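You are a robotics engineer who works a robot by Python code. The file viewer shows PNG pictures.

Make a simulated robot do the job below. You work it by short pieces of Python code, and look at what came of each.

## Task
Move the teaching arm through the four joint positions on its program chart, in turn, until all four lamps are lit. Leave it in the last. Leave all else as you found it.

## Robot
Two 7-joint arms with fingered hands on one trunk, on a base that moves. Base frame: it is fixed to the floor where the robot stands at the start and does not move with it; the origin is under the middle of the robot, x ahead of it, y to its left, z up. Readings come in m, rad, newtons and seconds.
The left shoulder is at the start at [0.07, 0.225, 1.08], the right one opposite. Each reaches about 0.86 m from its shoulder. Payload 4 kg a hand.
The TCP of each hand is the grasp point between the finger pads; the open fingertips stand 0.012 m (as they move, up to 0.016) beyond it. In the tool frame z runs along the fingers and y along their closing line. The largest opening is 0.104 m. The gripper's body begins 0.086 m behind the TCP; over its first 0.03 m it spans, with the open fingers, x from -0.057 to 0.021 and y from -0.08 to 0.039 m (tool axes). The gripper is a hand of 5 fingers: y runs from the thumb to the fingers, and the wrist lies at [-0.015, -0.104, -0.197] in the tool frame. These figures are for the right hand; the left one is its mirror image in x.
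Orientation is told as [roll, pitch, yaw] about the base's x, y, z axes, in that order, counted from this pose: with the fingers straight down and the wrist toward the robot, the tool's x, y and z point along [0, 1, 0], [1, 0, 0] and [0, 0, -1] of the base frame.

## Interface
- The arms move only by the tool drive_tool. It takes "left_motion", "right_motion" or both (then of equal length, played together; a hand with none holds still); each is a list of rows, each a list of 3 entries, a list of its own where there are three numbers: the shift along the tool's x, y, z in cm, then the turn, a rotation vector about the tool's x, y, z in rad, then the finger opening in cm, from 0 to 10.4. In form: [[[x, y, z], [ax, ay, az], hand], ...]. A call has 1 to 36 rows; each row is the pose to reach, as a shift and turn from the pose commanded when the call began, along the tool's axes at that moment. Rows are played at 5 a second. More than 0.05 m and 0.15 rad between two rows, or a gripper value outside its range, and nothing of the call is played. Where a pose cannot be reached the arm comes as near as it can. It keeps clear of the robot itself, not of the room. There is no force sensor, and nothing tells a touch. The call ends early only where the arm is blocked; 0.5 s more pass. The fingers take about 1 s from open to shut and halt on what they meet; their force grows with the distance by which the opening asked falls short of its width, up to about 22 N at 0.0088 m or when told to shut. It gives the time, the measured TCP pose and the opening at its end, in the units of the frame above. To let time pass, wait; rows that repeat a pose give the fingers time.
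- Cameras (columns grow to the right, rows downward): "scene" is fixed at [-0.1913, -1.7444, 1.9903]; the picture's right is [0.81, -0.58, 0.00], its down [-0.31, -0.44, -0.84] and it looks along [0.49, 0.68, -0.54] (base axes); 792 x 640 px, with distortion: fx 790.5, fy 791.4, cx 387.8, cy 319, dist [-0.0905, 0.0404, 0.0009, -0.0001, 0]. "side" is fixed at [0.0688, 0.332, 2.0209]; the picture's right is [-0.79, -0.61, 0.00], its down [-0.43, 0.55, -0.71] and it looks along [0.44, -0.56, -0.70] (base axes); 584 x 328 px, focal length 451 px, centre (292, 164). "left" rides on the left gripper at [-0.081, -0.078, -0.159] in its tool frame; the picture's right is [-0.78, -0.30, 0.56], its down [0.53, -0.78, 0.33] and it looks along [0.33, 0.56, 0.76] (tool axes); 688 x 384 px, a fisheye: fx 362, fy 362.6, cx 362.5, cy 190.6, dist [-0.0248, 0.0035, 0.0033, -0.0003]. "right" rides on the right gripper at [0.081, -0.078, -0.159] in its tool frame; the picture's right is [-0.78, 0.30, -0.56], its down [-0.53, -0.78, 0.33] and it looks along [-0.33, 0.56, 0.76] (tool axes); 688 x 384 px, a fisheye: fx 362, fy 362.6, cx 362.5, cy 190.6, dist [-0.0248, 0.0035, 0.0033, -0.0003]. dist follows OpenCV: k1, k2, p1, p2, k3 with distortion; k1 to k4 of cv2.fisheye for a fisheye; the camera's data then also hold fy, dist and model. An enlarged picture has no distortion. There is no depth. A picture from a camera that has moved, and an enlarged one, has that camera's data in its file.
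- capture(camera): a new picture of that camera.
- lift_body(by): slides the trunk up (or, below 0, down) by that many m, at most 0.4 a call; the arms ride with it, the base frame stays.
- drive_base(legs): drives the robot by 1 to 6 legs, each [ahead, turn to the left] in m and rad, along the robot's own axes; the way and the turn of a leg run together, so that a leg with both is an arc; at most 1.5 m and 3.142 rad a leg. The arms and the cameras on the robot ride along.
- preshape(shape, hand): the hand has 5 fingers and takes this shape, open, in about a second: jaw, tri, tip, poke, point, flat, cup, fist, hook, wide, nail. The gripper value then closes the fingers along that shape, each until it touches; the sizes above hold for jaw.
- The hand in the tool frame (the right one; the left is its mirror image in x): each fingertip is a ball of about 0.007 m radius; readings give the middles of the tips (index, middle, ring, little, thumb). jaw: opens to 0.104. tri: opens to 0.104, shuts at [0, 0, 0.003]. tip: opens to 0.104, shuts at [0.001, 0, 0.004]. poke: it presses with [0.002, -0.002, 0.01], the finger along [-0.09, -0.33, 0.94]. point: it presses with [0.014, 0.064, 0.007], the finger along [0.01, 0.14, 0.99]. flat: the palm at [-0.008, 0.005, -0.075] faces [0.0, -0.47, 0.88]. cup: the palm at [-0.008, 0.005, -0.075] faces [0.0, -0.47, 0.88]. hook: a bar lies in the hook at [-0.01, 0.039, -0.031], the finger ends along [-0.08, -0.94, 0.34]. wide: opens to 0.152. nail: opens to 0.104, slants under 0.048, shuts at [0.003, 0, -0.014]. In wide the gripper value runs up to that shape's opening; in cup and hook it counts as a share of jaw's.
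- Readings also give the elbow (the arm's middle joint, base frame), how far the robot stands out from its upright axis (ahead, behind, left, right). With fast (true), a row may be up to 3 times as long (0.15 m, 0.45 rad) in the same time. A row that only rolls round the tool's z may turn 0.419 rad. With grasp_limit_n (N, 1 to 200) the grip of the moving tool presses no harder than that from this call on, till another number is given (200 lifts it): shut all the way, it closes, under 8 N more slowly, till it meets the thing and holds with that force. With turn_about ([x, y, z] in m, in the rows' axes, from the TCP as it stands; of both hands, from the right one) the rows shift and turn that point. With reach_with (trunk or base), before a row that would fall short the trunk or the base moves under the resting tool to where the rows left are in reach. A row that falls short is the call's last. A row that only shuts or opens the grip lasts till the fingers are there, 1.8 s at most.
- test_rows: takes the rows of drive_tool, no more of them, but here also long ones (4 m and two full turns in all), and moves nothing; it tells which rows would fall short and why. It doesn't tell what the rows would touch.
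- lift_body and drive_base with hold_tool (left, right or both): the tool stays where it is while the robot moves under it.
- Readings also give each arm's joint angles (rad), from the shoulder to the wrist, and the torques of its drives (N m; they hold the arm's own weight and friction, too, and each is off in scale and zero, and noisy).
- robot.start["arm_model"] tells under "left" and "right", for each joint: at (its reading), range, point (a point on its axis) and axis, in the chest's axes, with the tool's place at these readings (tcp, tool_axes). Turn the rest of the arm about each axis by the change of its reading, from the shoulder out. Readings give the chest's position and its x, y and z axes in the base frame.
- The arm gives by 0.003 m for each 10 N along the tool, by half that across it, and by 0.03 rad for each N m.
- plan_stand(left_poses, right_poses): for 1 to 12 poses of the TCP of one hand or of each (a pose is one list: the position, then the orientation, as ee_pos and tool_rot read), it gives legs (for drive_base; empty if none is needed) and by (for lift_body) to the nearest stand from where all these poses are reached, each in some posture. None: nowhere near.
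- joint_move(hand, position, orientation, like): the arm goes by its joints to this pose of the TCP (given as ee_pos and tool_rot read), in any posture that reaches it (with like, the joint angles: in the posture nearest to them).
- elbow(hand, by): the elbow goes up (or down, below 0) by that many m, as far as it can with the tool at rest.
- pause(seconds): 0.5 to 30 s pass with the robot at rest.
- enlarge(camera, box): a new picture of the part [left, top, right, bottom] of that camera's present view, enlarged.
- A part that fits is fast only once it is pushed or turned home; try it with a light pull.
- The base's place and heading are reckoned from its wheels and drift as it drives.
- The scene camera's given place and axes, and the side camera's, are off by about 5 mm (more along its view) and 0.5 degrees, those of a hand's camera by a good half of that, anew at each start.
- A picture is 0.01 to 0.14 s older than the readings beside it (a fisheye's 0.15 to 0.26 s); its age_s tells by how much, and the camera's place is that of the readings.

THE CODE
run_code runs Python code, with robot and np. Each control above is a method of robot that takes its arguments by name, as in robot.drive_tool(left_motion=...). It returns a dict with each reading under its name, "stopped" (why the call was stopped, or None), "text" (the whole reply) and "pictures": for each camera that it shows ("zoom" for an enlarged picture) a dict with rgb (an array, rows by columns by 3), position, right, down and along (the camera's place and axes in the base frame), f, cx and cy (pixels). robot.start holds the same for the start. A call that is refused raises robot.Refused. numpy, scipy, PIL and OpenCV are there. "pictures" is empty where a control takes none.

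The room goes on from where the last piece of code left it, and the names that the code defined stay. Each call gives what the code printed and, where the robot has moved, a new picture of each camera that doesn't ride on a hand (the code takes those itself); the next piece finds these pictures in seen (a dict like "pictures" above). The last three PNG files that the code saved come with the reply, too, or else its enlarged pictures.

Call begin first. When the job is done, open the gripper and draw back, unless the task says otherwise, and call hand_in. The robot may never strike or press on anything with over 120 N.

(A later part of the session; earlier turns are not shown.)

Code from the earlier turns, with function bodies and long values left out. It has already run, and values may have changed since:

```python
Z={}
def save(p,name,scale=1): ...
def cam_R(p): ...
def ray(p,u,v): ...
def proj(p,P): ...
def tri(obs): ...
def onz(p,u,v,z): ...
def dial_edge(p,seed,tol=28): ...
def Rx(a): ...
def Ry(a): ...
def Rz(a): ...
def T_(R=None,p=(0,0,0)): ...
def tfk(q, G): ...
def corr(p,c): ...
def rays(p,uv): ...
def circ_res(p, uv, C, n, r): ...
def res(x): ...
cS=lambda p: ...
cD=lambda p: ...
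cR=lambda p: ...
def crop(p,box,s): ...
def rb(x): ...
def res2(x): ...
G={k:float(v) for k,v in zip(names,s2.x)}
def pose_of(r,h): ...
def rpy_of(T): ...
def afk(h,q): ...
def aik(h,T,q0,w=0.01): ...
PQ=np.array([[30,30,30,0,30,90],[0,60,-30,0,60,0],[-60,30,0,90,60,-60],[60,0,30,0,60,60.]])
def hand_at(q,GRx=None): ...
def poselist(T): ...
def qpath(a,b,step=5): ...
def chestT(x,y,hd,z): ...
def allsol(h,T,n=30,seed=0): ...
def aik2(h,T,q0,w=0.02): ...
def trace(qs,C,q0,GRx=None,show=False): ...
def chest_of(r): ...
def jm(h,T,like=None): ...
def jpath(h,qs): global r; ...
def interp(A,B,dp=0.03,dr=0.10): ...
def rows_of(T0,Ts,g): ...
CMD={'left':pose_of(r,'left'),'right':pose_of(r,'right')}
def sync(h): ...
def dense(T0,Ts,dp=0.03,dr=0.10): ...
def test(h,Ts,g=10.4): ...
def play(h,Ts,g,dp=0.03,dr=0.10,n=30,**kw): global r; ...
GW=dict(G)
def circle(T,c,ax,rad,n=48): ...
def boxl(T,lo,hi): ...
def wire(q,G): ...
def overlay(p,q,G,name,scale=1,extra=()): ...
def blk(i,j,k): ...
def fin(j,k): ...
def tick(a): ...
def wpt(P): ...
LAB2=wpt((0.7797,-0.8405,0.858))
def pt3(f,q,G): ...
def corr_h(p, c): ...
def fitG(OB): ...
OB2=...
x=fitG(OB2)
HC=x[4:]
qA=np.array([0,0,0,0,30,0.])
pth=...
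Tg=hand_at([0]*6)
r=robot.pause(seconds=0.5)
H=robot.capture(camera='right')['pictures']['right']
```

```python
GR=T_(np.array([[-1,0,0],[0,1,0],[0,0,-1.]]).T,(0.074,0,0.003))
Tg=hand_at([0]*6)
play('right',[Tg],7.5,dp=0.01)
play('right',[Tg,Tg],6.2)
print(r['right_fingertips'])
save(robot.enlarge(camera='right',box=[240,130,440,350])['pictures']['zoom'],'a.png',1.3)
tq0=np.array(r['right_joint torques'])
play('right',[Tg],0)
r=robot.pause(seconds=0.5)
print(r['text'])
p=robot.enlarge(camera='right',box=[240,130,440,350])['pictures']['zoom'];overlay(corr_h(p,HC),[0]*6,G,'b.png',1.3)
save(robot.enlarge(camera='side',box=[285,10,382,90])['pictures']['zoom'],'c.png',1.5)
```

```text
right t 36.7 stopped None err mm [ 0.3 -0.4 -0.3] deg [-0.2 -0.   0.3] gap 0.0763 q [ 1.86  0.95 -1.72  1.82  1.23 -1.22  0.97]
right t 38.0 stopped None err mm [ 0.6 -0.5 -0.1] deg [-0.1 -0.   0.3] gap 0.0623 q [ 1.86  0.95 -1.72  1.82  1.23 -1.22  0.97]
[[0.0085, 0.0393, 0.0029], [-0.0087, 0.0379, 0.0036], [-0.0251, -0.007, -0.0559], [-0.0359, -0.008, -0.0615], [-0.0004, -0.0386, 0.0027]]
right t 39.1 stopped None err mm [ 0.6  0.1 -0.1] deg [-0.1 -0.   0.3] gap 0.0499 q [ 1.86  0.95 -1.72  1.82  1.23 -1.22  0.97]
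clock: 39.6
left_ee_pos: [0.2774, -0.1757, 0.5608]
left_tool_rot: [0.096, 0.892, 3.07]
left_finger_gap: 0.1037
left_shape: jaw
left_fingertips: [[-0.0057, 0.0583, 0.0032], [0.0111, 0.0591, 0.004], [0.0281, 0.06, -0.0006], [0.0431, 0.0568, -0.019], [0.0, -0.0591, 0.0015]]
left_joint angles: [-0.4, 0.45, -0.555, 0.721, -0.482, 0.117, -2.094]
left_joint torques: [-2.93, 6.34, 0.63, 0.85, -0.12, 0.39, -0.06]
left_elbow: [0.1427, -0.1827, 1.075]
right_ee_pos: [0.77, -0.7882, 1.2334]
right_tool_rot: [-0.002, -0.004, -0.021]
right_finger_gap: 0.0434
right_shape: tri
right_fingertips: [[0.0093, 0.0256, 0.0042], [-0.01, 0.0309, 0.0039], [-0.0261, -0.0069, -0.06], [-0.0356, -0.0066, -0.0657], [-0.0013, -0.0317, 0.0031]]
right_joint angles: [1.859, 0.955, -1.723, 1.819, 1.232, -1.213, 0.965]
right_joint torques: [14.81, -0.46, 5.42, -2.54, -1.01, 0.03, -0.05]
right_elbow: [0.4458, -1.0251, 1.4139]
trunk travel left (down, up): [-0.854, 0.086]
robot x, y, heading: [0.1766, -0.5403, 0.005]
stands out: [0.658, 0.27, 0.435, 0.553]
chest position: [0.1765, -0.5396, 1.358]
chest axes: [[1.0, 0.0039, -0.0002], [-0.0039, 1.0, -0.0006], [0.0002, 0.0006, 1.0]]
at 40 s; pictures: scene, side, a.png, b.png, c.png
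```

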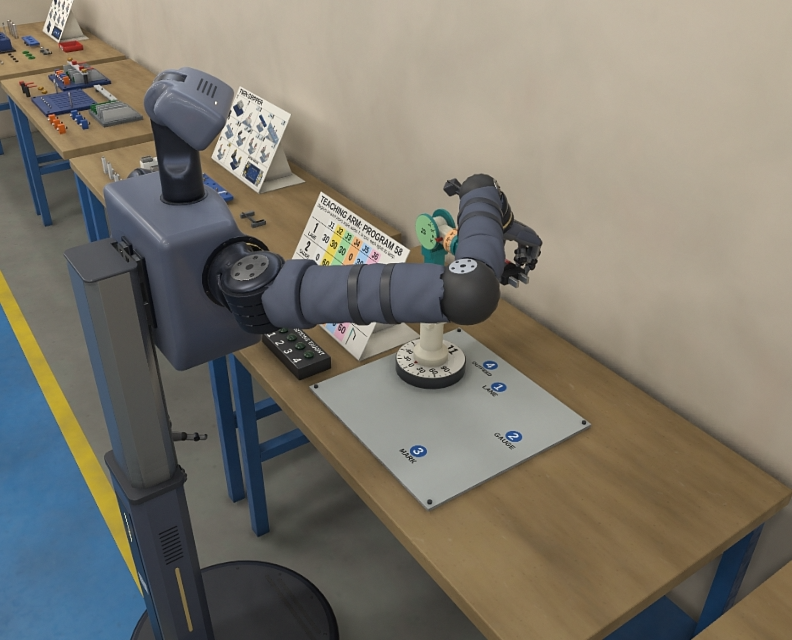

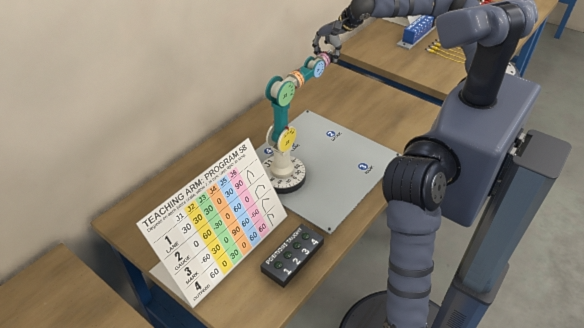

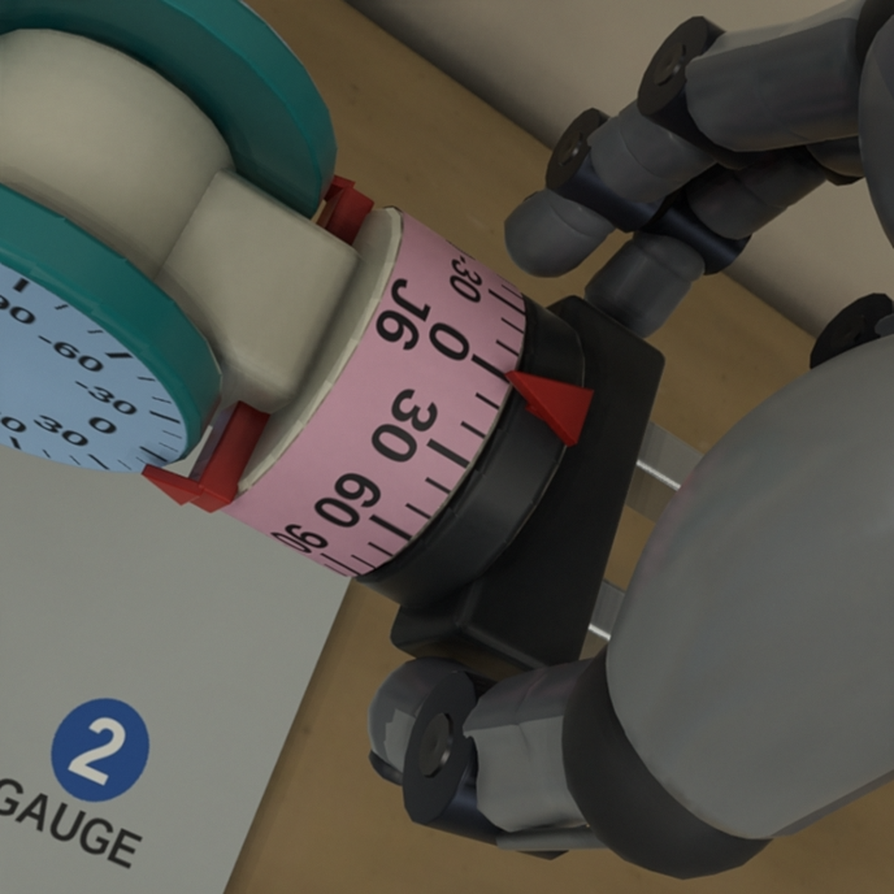

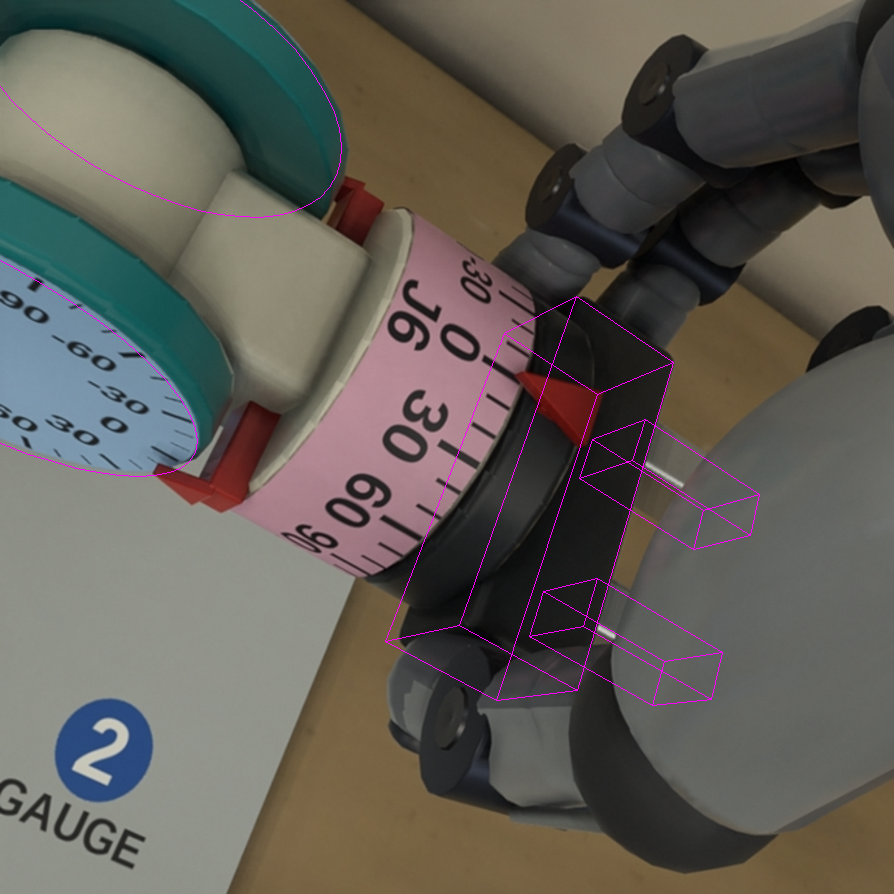

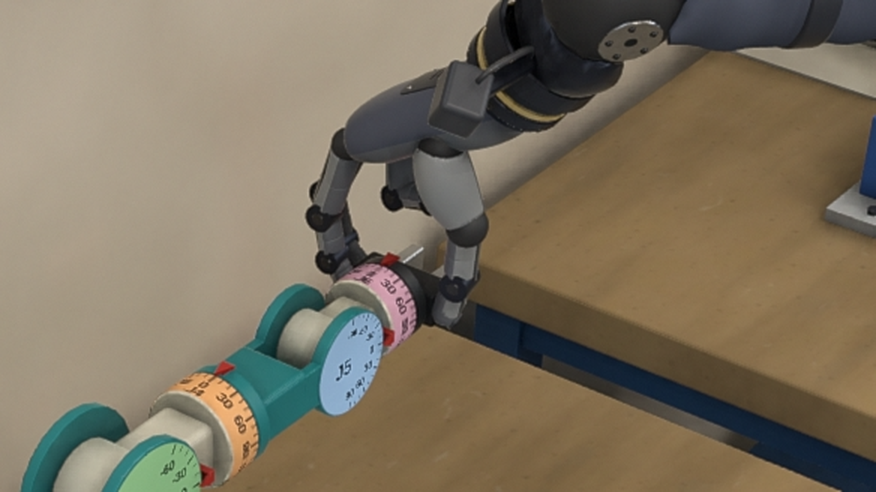

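```python
QC=np.zeros(6)
def lead(qt,step=3,g=0):
    global QC
    qs=qpath(QC,qt,step);ok=play('right',[hand_at(q) for q in qs],g,dp=0.02,dr=0.1)
    if ok: QC=np.array(qt,float)
    return ok
def look(q=None,sbox=None,dbox=None,hand=True):
    q=QC if q is None else q
    V={}
    if hand: V['h']=robot.capture(camera='right')['pictures']['right'];overlay(corr_h(V['h'],HC),q,G,'a.png',1.5)
    V['d']=robot.enlarge(camera='side',box=dbox or [235,35,375,200])['pictures']['zoom'];overlay(cD(V['d']),q,GW,'b.png',2)
    V['s']=robot.enlarge(camera='scene',box=sbox or [380,200,600,400])['pictures']['zoom'];overlay(cS(V['s']),q,GW,'c.png',1.3)
    return V
lead([0,0,0,0,20,0],step=2.5)
r=robot.pause(seconds=0.5);print(r['right_fingertips'],r['right_joint torques'])
V=look(dbox=[255,35,365,110])
```

```text
right t 41.7 stopped None err mm [ 0.6 -0.2 -0.1] deg [-0.1 -0.1 -0.1] gap 0.042 q [ 1.72  1.1  -1.67  1.8   1.39 -0.9   0.93]
[[0.0107, 0.0257, 0.0042], [-0.0087, 0.0319, 0.004], [-0.0247, -0.0036, -0.0644], [-0.0365, -0.0061, -0.0704], [-0.0013, -0.0317, 0.0031]] [13.57, -1.06, 5.12, -1.11, -0.5, 0.24, 0.03]
at 42 s; pictures: scene, side, a.png, b.png, c.png
```

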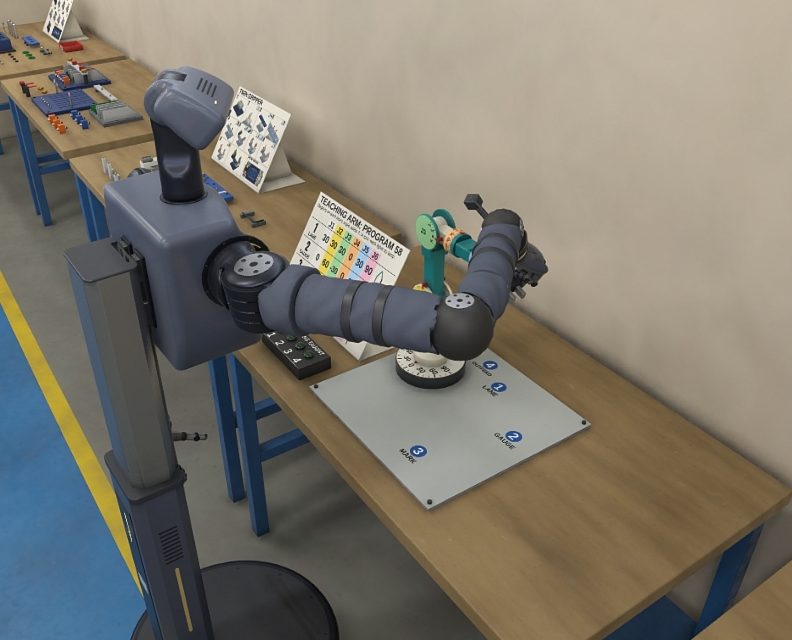

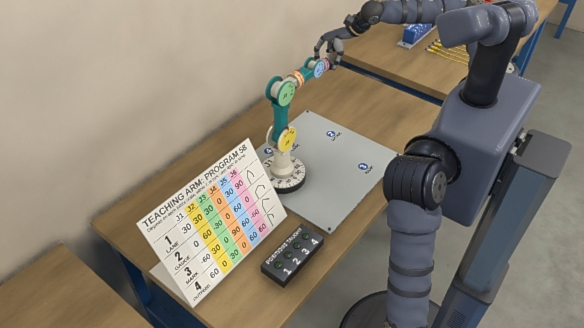

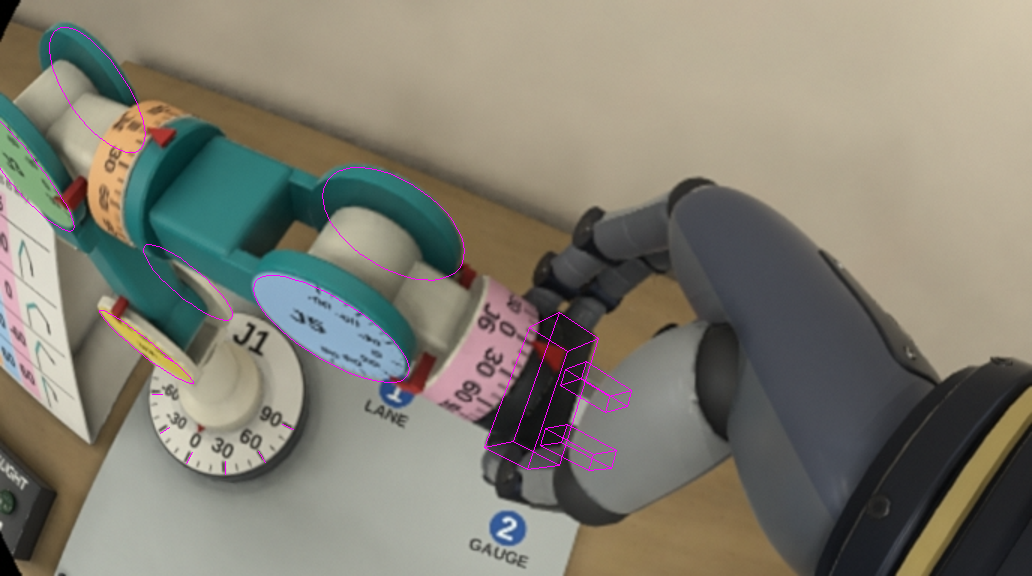

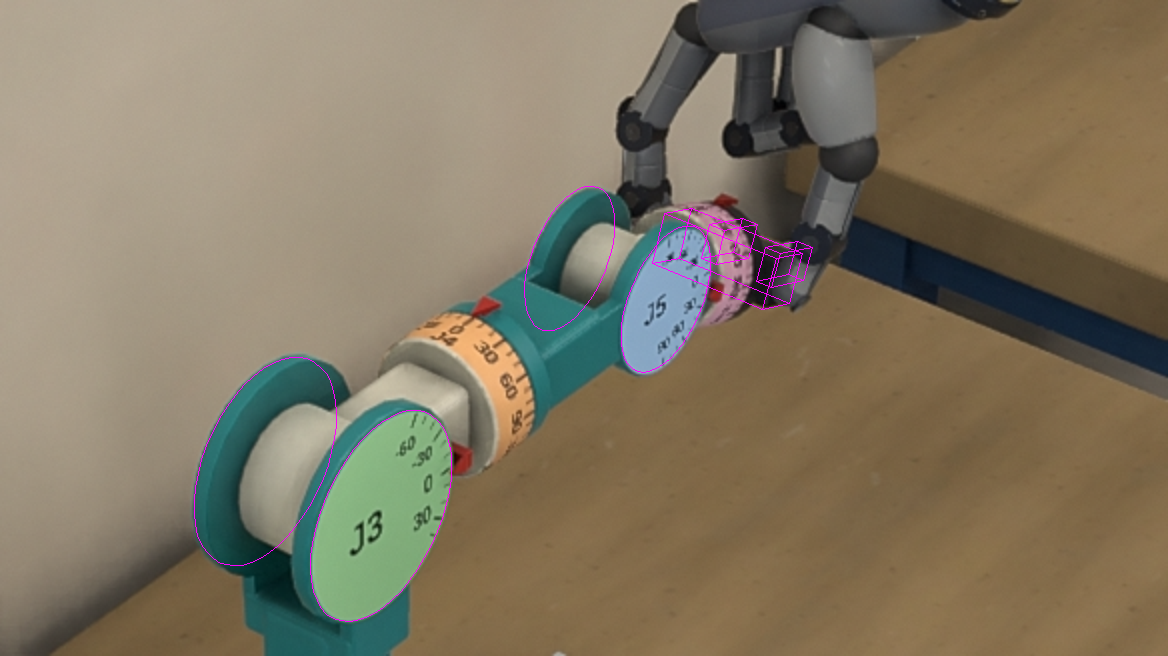

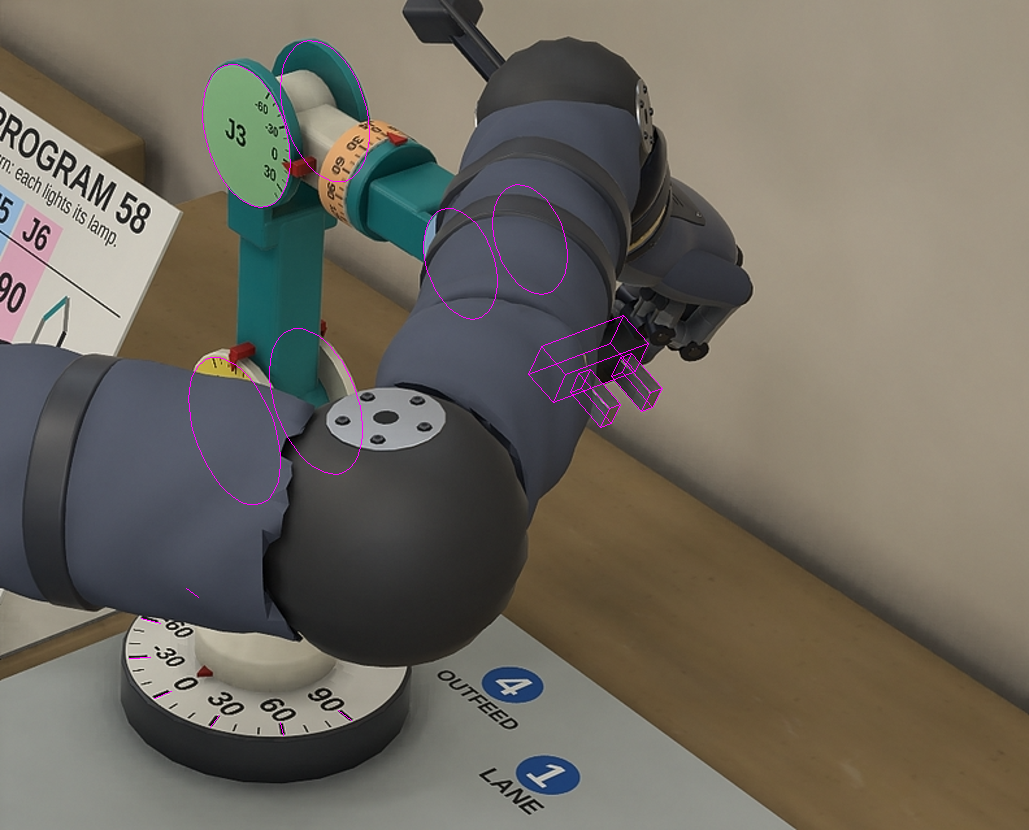

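```python
lead([0,0,0,0,40,0],step=2.5) and lead([10,10,10,0,40,20],step=1.5)
r=robot.pause(seconds=0.5);print(r['right_fingertips'],r['right_joint torques'],r['right_elbow'])
V=look(dbox=[245,45,355,130])
```

```text
right t 44.2 stopped None err mm [0.  0.9 2.5] deg [-0.4 -0.1 -0.1] gap 0.042 q [ 1.54  1.18 -1.64  1.75  1.69 -0.57  0.76]
right t 47.5 stopped None err mm [ 4.  -1.8  2.9] deg [ 0.1  0.  -0.6] gap 0.0419 q [ 0.76  1.03 -1.01  1.53  2.38 -0.26 -0.13]
[[0.0091, 0.0262, 0.004], [-0.0091, 0.0301, 0.004], [-0.0247, -0.0036, -0.0644], [-0.0365, -0.0061, -0.0704], [0.0, -0.0332, 0.0029]] [11.07, 9.52, 4.71, -0.87, -0.07, 1.02, -0.03] [0.384, -1.0389, 1.232]
at 48 s; pictures: scene, side, a.png, b.png, c.png
```

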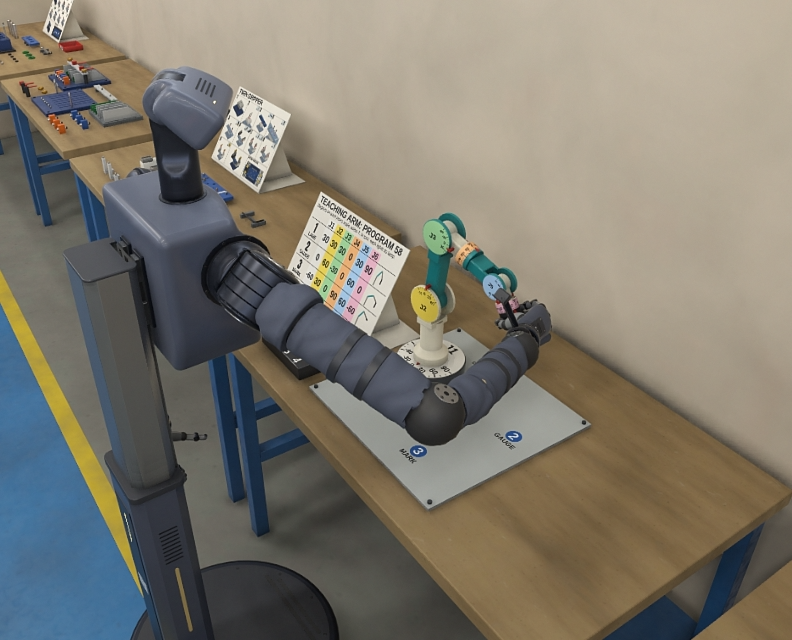

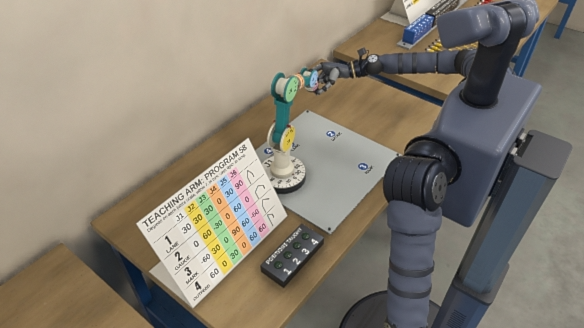

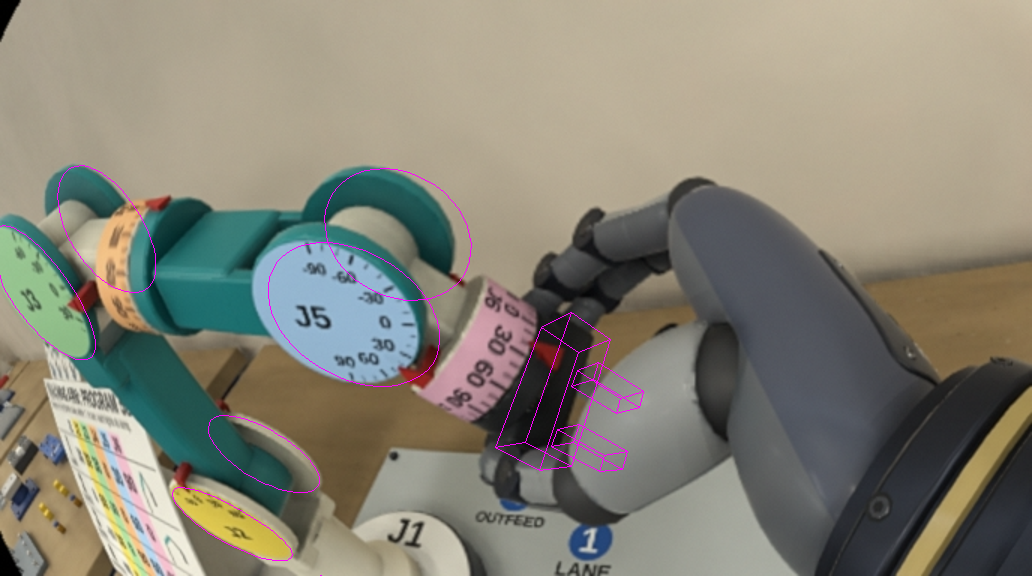

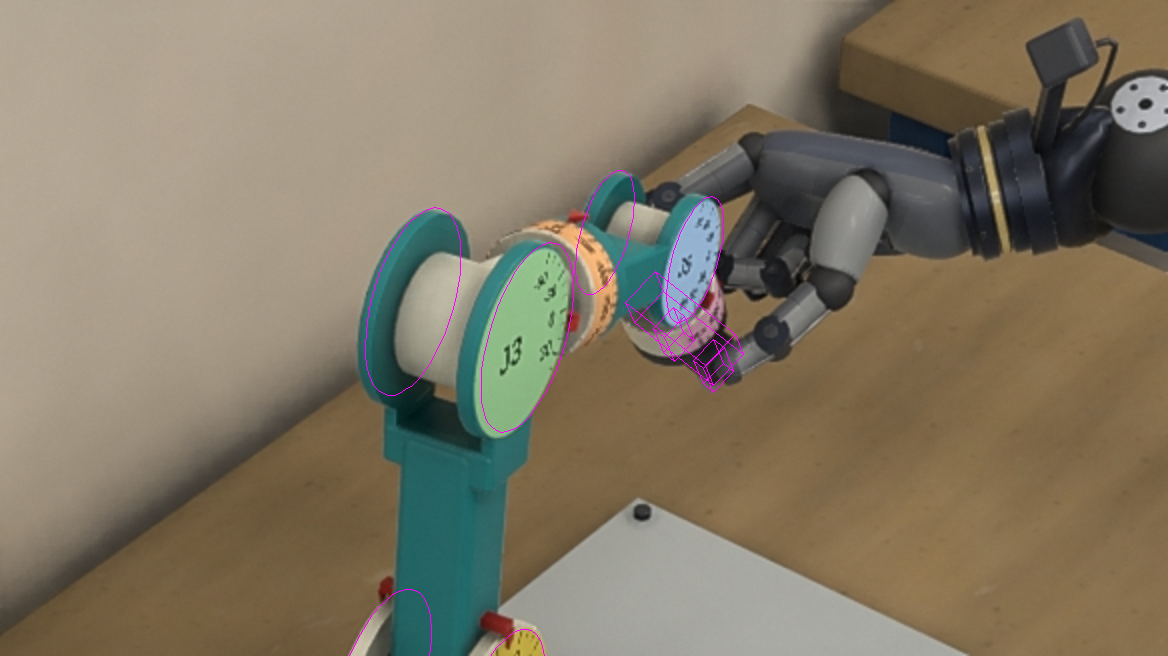

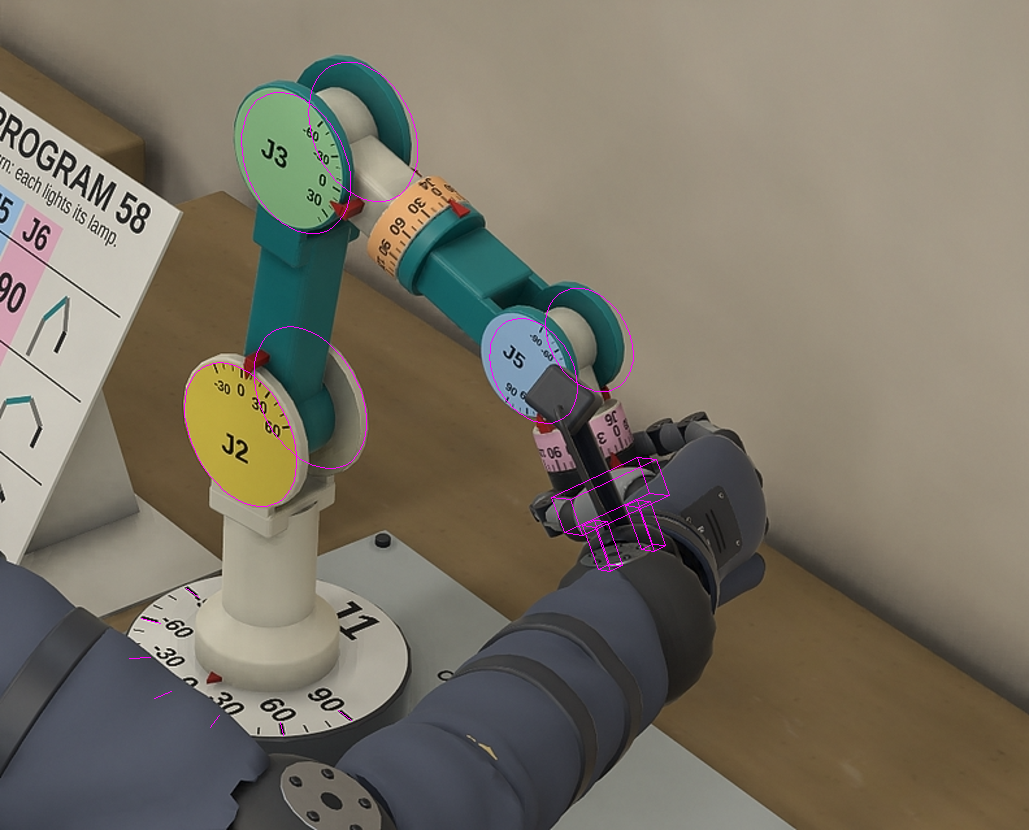

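```python
def tst(*qts,step=6):
    a=QC;qs=[]
    for b in qts: qs+=qpath(a,b,step);a=b
    if len(qs)>36: qs=[qs[int(i)] for i in np.linspace(0,len(qs)-1,36)]
    t=test('right',[hand_at(q) for q in qs],0);print(t.split('\n')[0]);return 'every row' in t
mid=[22,22,22,0,36,62]
if tst(mid,PQ[0]):
    lead(mid,step=2.5)
    r=robot.pause(seconds=0.5);print(r['right_fingertips'],r['right_joint torques'],r['right_elbow'])
    V=look(dbox=[245,60,355,160])
```

```text
right hand would fall short: row 11, 12 (row 11: the arm would meet the robot's body; short by 0.009 m and 0.07 rad; another posture of the arm reaches the last pose; with reach_with the robot looks for a place from which the rows are in reach)
at 48 s; pictures: scene, side
```

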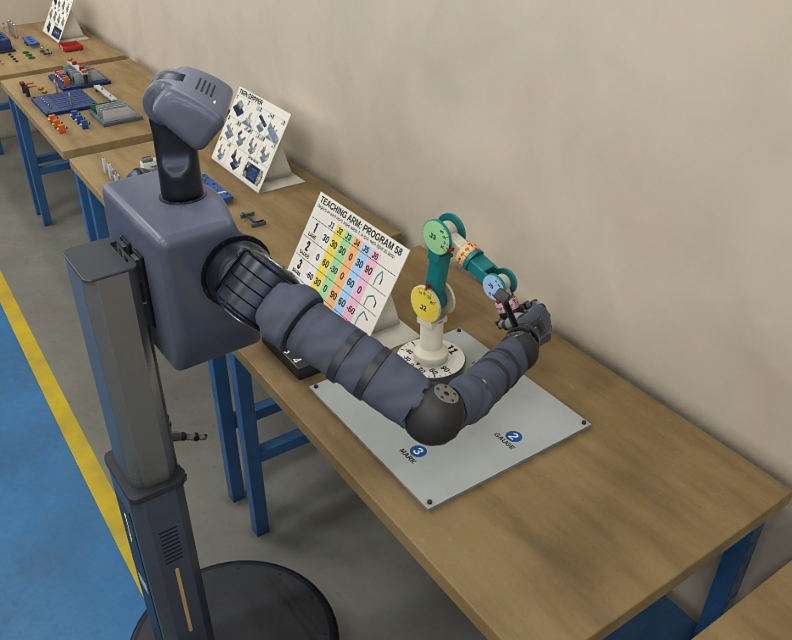

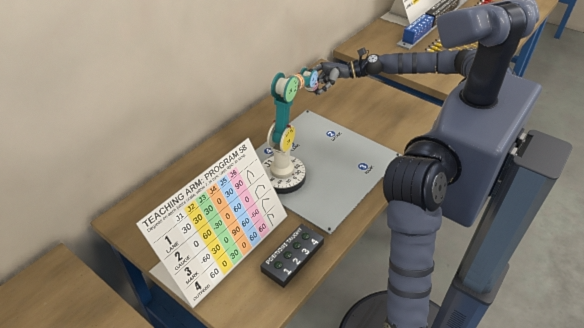

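```python
for via in ([[10,10,10,0,40,60],PQ[0]],[[10,10,10,0,40,90],PQ[0]],[[30,30,30,0,30,30],PQ[0]],[[30,30,30,0,30,60],PQ[0]],[PQ[0]],[[20,15,15,0,35,70],PQ[0]],[[10,20,20,0,30,50],PQ[0]],[[30,10,10,0,40,60],PQ[0]]):
    print(via[0]);tst(*via,step=3)
C=chest_of(r);qn=np.array(r['right_joint angles'])
o=trace(qpath(QC,PQ[0],7),C,qn,show=True)
```

```text
[10, 10, 10, 0, 40, 60]
every row is in reach
[10, 10, 10, 0, 40, 90]
every row is in reach
[30, 30, 30, 0, 30, 30]
right hand would fall short: row 7, 26, 27 (row 7: the arm is stretched; short by 0.011 m and 0.035 rad; another posture of the arm reaches the last pose; with reach_with the robot looks for a place from which the rows are in reach)
[30, 30, 30, 0, 30, 60]
right hand would fall short: row 23, 24 (row 23: the arm would meet the robot's body; short by 0.001 m and 0.087 rad; another posture of the arm reaches the last pose; with reach_with the robot looks for a place from which the rows are in reach)
[30. 30. 30.  0. 30. 90.]
right hand would fall short: row 22, 23, 24 (row 22: the arm would meet the robot's body; short by 0.009 m and 0.07 rad; another posture of the arm reaches the last pose; with reach_with the robot looks for a place from which the rows are in reach)
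[20, 15, 15, 0, 35, 70]
every row is in reach
[10, 20, 20, 0, 30, 50]
every row is in reach
[30, 10, 10, 0, 40, 60]
right hand would fall short: row 22, 23, 24 (row 22: the arm would meet the robot's body; short by 0.003 m and 0.017 rad; another posture of the arm reaches the last pose; with reach_with the robot looks for a place from which the rows are in reach)
[12. 12. 12.  0. 39. 27.] 0.001 [ 0.53  0.92 -0.74  1.5   2.23 -0.24 -0.1 ] [ 0.37 -1.02  1.18]
[14. 14. 14.  0. 38. 34.] 0.0 [ 0.4   0.79 -0.57  1.48  2.18 -0.21 -0.16] [ 0.36 -0.99  1.15]
[16. 16. 16.  0. 37. 41.] 0.0 [ 0.32  0.65 -0.43  1.45  2.17 -0.19 -0.25] [ 0.35 -0.96  1.11]
[18. 18. 18.  0. 36. 48.] 0.0 [ 0.26  0.51 -0.31  1.41  2.16 -0.18 -0.36] [ 0.34 -0.92  1.08]
[20. 20. 20.  0. 35. 55.] 0.0 [ 0.22  0.35 -0.19  1.38  2.16 -0.19 -0.47] [ 0.33 -0.88  1.06]
[22. 22. 22.  0. 34. 62.] 0.001 [ 0.2   0.2  -0.08  1.34  2.18 -0.19 -0.6 ] [ 0.33 -0.83  1.05]
[24. 24. 24.  0. 33. 69.] 0.002 [ 0.19  0.05  0.04  1.3   2.21 -0.2  -0.75] [ 0.33 -0.78  1.04]
[26. 26. 26.  0. 32. 76.] 0.002 [ 0.2  -0.11  0.16  1.27  2.24 -0.22 -0.91] [ 0.33 -0.73  1.04]
[28. 28. 28.  0. 31. 83.] 0.003 [ 0.22 -0.25  0.29  1.23  2.28 -0.24 -1.07] [ 0.34 -0.69  1.05]
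[30. 30. 30.  0. 30. 90.] 0.008 [ 0.25 -0.35  0.37  1.19  2.49 -0.24 -1.35] [ 0.34 -0.66  1.06]
at 48 s; pictures: scene, side
```

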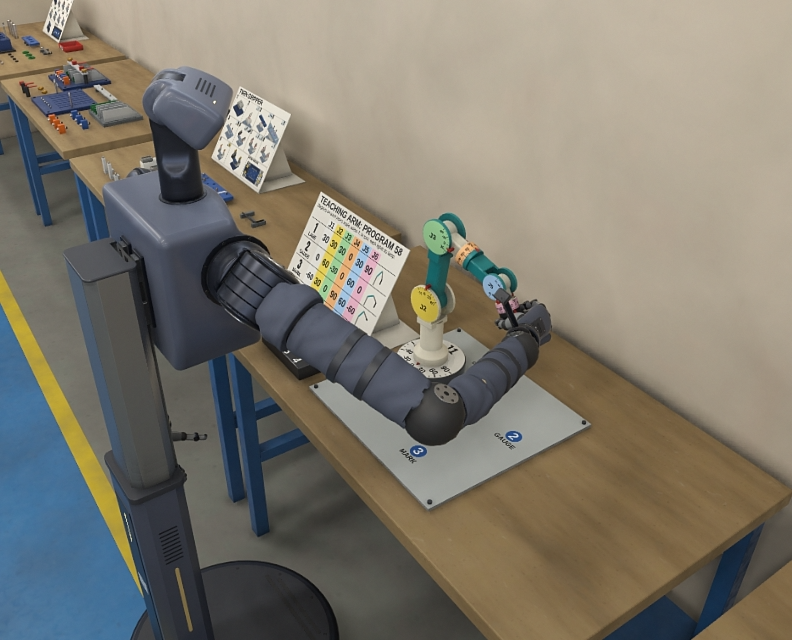

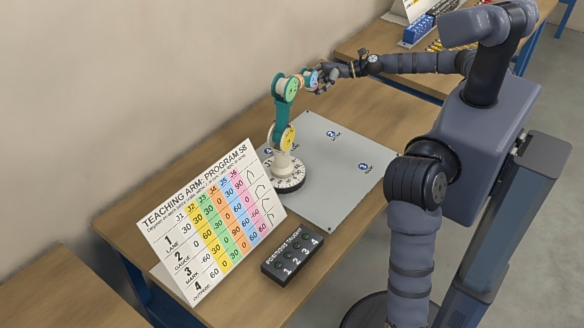

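```python
lead([10,10,10,0,40,60],step=3)
mid=[20,20,20,0,35,75]
if tst(mid,PQ[0],step=3): lead(mid,step=1.5)
r=robot.pause(seconds=0.5);print(r['right_fingertips'],r['right_joint torques'],r['right_elbow'])
V=look(dbox=[245,60,355,160])
```

```text
right t 51.0 stopped None err mm [ 3.5 -4.4 -0.1] deg [ 0.3  0.3 -0.3] gap 0.0408 q [ 0.35  0.83 -0.78  1.78  2.14  0.65 -0.24]
every row is in reach
right t 53.4 stopped None err mm [ 3.2 -1.2 -0.5] deg [ 0.1  0.5 -0.7] gap 0.0404 q [ 0.35  0.55 -0.78  1.43  1.75  0.68  0.25]
[[0.0085, 0.026, 0.0042], [-0.0084, 0.0302, 0.0036], [-0.0247, -0.0036, -0.0644], [-0.0365, -0.0061, -0.0704], [0.0029, -0.0323, 0.0031]] [9.16, 5.61, 3.51, 2.97, 0.32, 0.47, -0.3] [0.3609, -0.9264, 1.091]
at 54 s; pictures: scene, side, a.png, b.png, c.png
```

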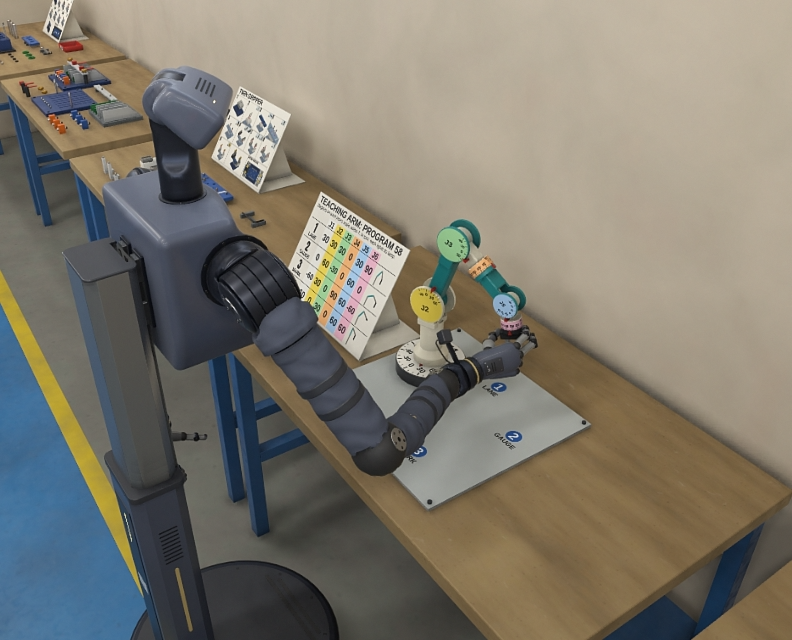

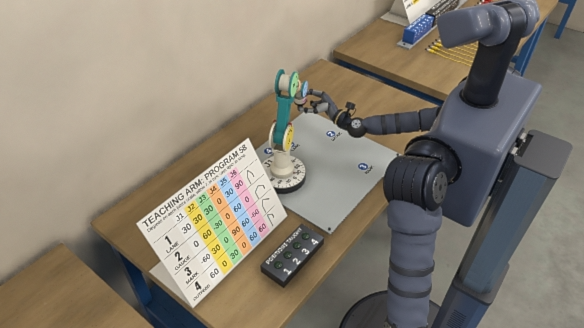

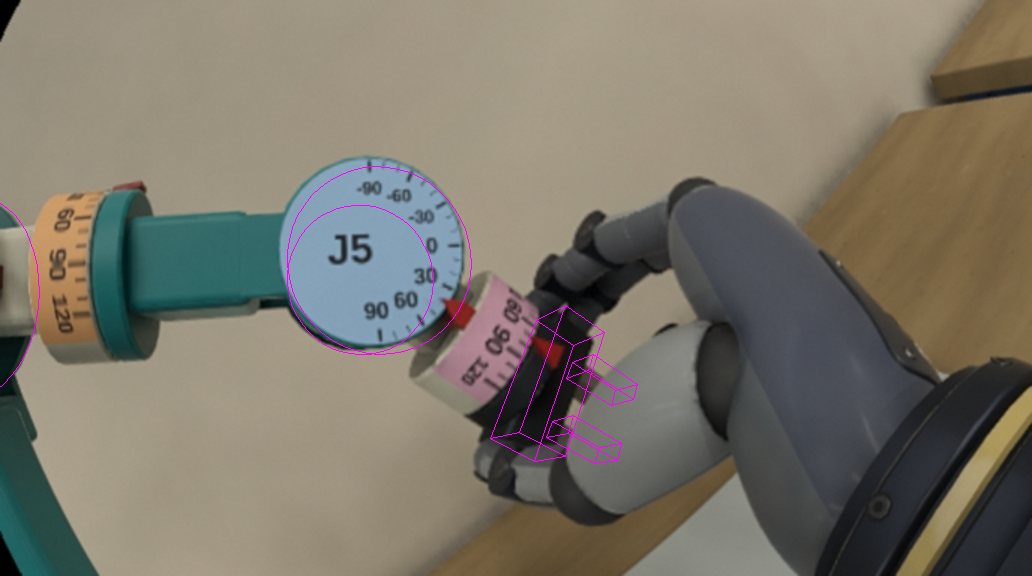

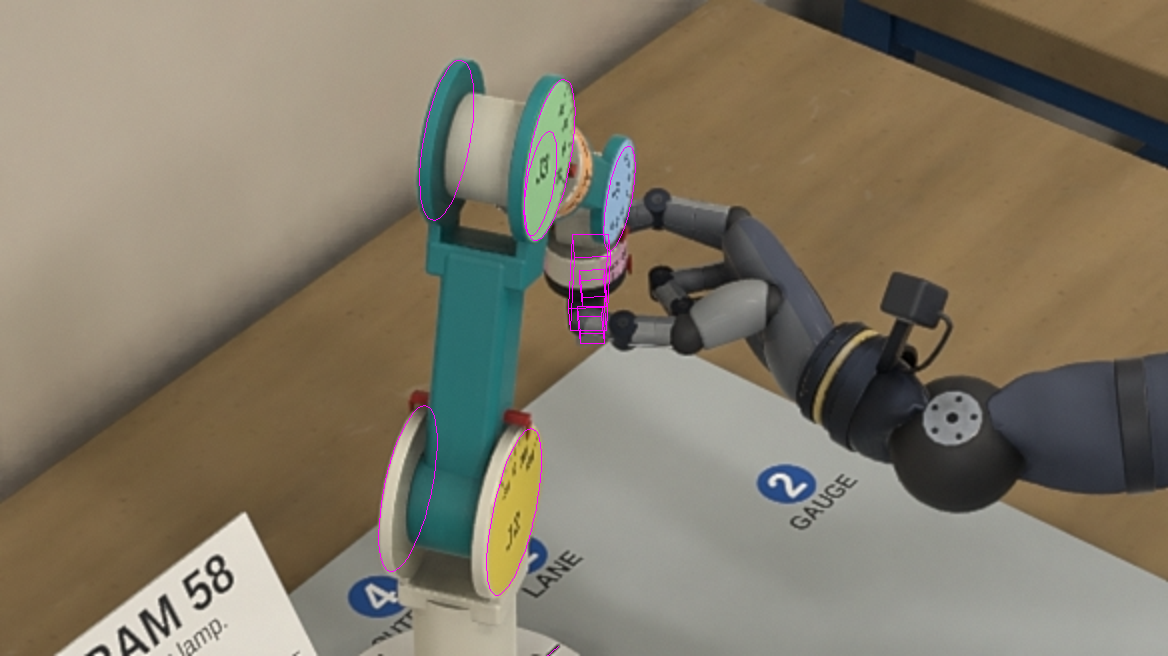

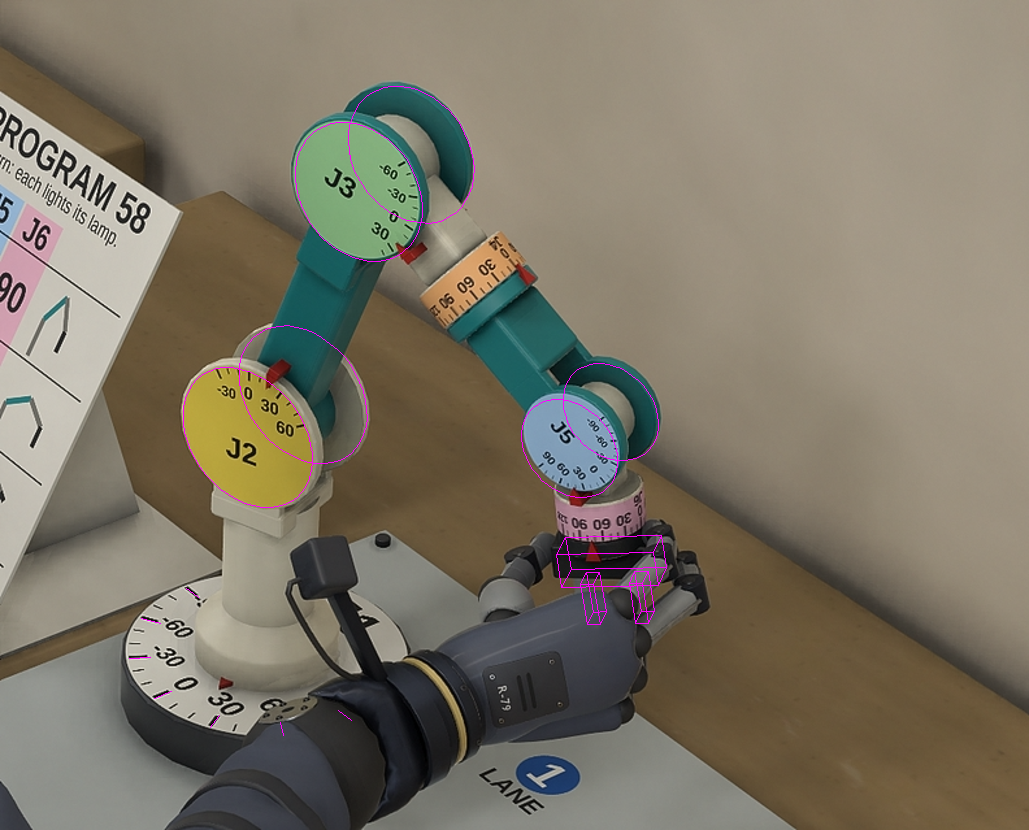

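```python
if tst(PQ[0],step=2): lead(PQ[0],step=1.2)
r=robot.pause(seconds=1.5);print(r['right_fingertips'],r['right_joint torques'],r['right_elbow'])
V=look(dbox=[240,70,370,290])
```

```text
every row is in reach
right t 57.0 stopped None err mm [ 3.6 -0.4 -1.5] deg [-0.1  0.4 -0.1] gap 0.0408 q [ 0.39  0.32 -0.78  1.2   1.77  0.75  0.4 ]
[[0.0085, 0.026, 0.0042], [-0.0084, 0.0302, 0.0036], [-0.0247, -0.0036, -0.0644], [-0.0365, -0.0061, -0.0704], [0.0002, -0.0325, 0.0028]] [9.08, 1.14, 1.36, 3.87, -0.11, -0.29, -0.47] [0.3817, -0.8532, 1.0676]
at 59 s; pictures: scene, side, a.png, b.png, c.png
```

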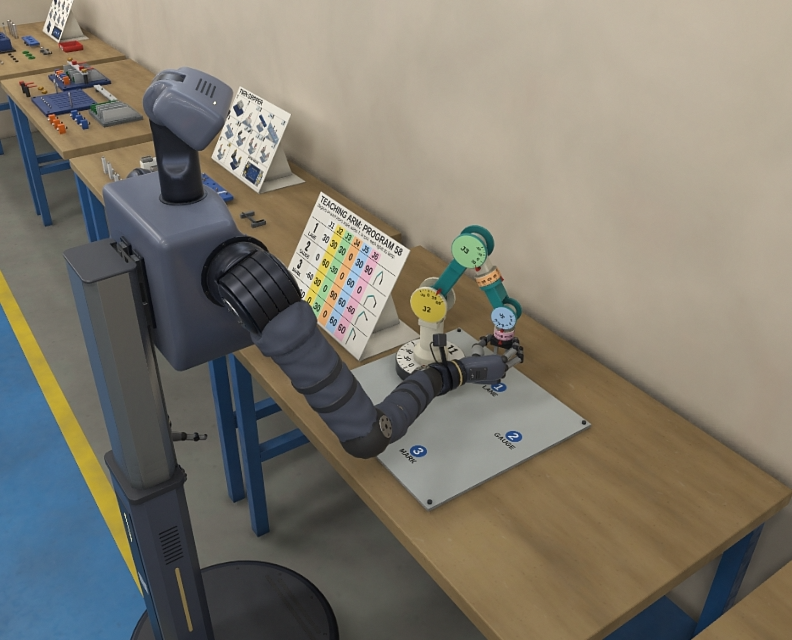

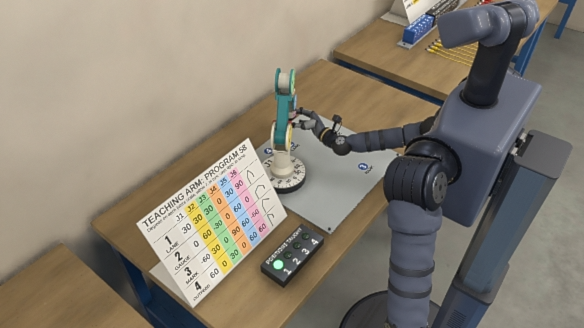

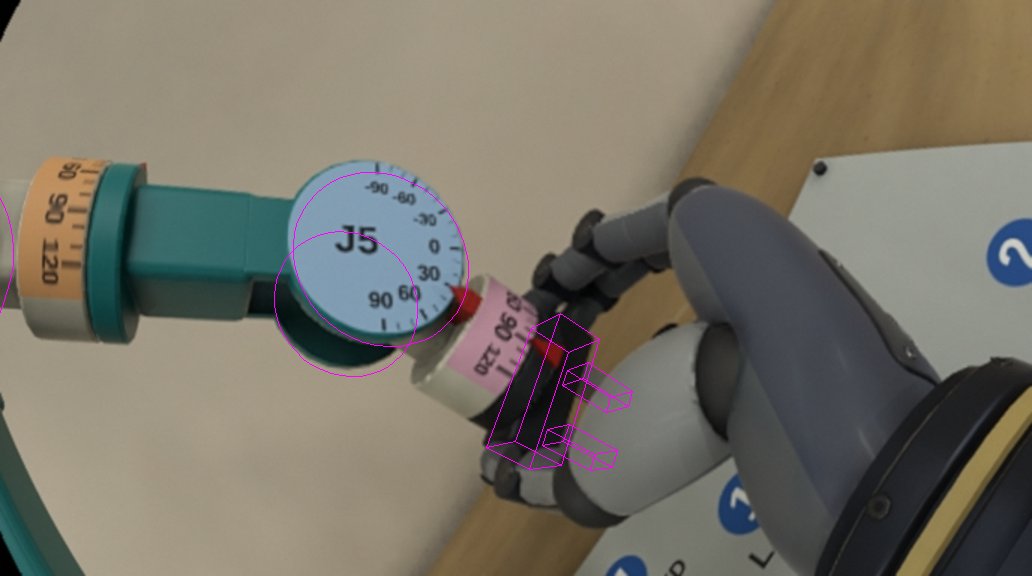

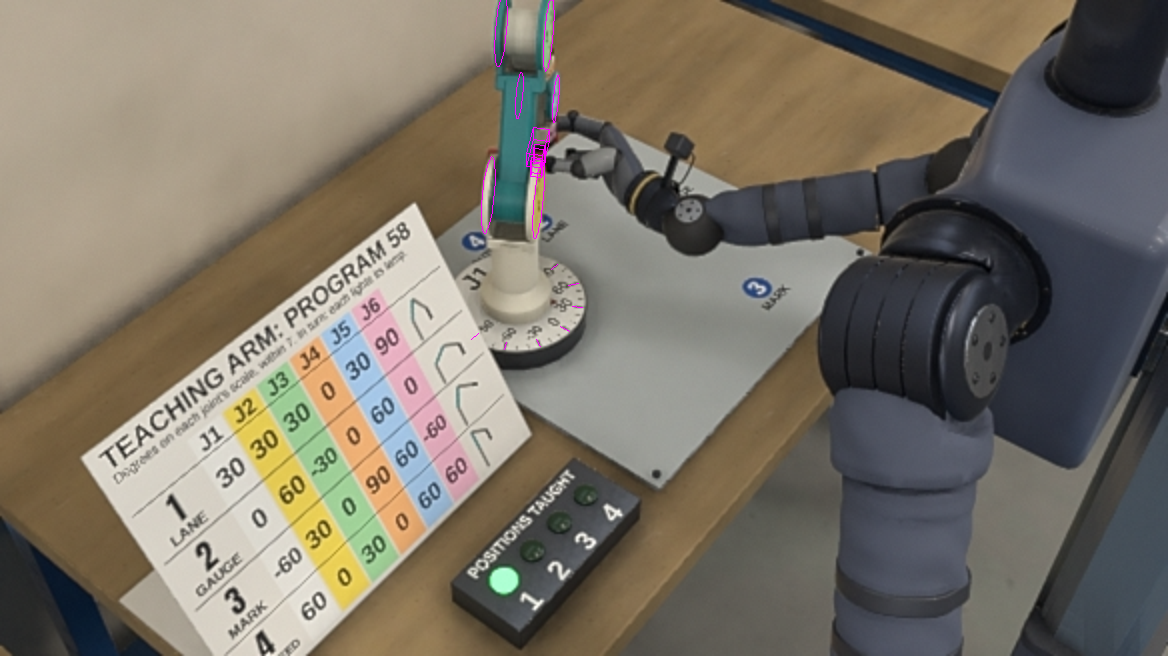

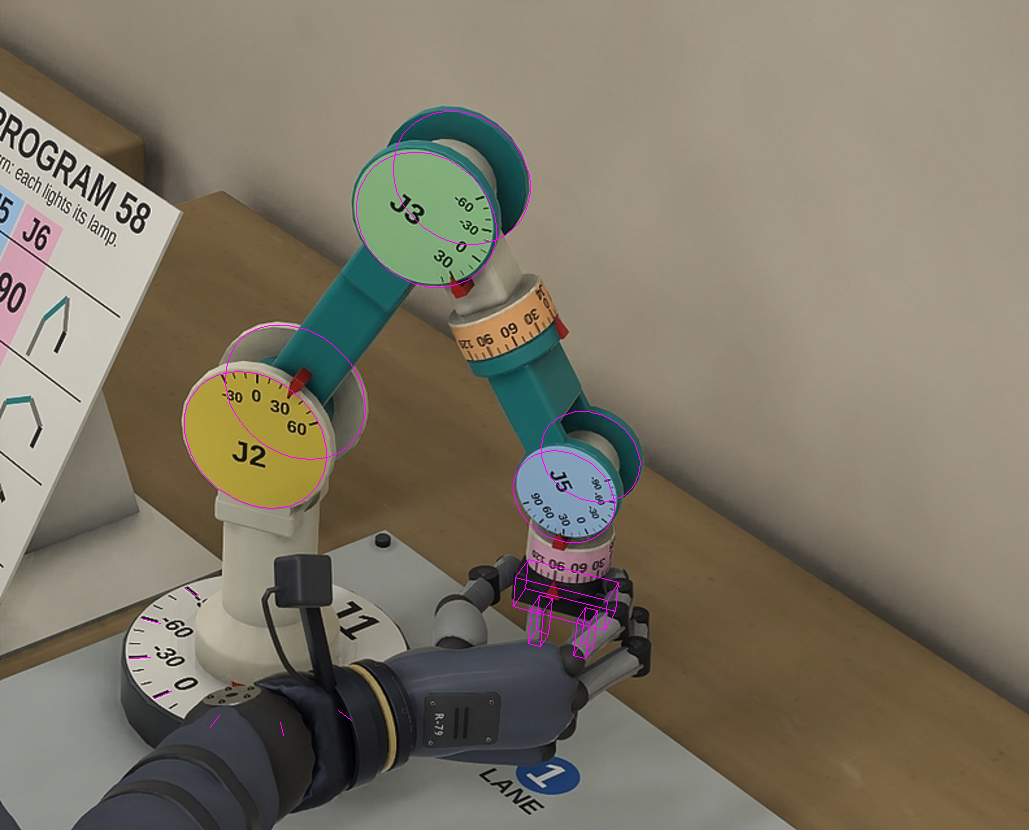

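```python
tst(PQ[1],PQ[2],PQ[3],step=9)
if tst(PQ[1],step=3):
    ok=lead((PQ[0]+PQ[1])/2,step=2.2)
    print(r['right_fingertips'],r['right_elbow'])
    if ok: lead(PQ[1],step=2.2)
    r=robot.pause(seconds=1.5);print(r['right_fingertips'],r['right_joint torques'],r['right_elbow'])
    V=look(dbox=[240,70,370,290],sbox=[380,230,600,450])
```

```text
every row is in reach
every row is in reach
right t 63.2 stopped None err mm [ 3.  -5.   6.7] deg [ 0.6  0.  -1.4] gap 0.0395 q [ 0.63  0.74 -1.25  1.07  1.08  0.63  1.58]
[[0.0086, 0.0252, 0.0041], [-0.0087, 0.028, 0.0034], [-0.0247, -0.0036, -0.0644], [-0.0365, -0.0061, -0.0704], [0.0031, -0.0335, 0.0035]] [0.4049, -0.9732, 1.1539]
right t 67.9 stopped None err mm [1.5 0.2 6.8] deg [-0.  0. -0.] gap 0.0402 q [ 0.84  0.67 -1.67  0.45  0.55  1.31  2.35]
[[0.0083, 0.0258, 0.0041], [-0.0078, 0.0301, 0.003], [-0.0247, -0.0036, -0.0644], [-0.0365, -0.0061, -0.0704], [0.0009, -0.0337, 0.0031]] [11.75, 11.54, 1.62, -5.5, 0.93, -0.15, -0.2] [0.4489, -0.9534, 1.174]
at 69 s; pictures: scene, side, a.png, b.png, c.png
```

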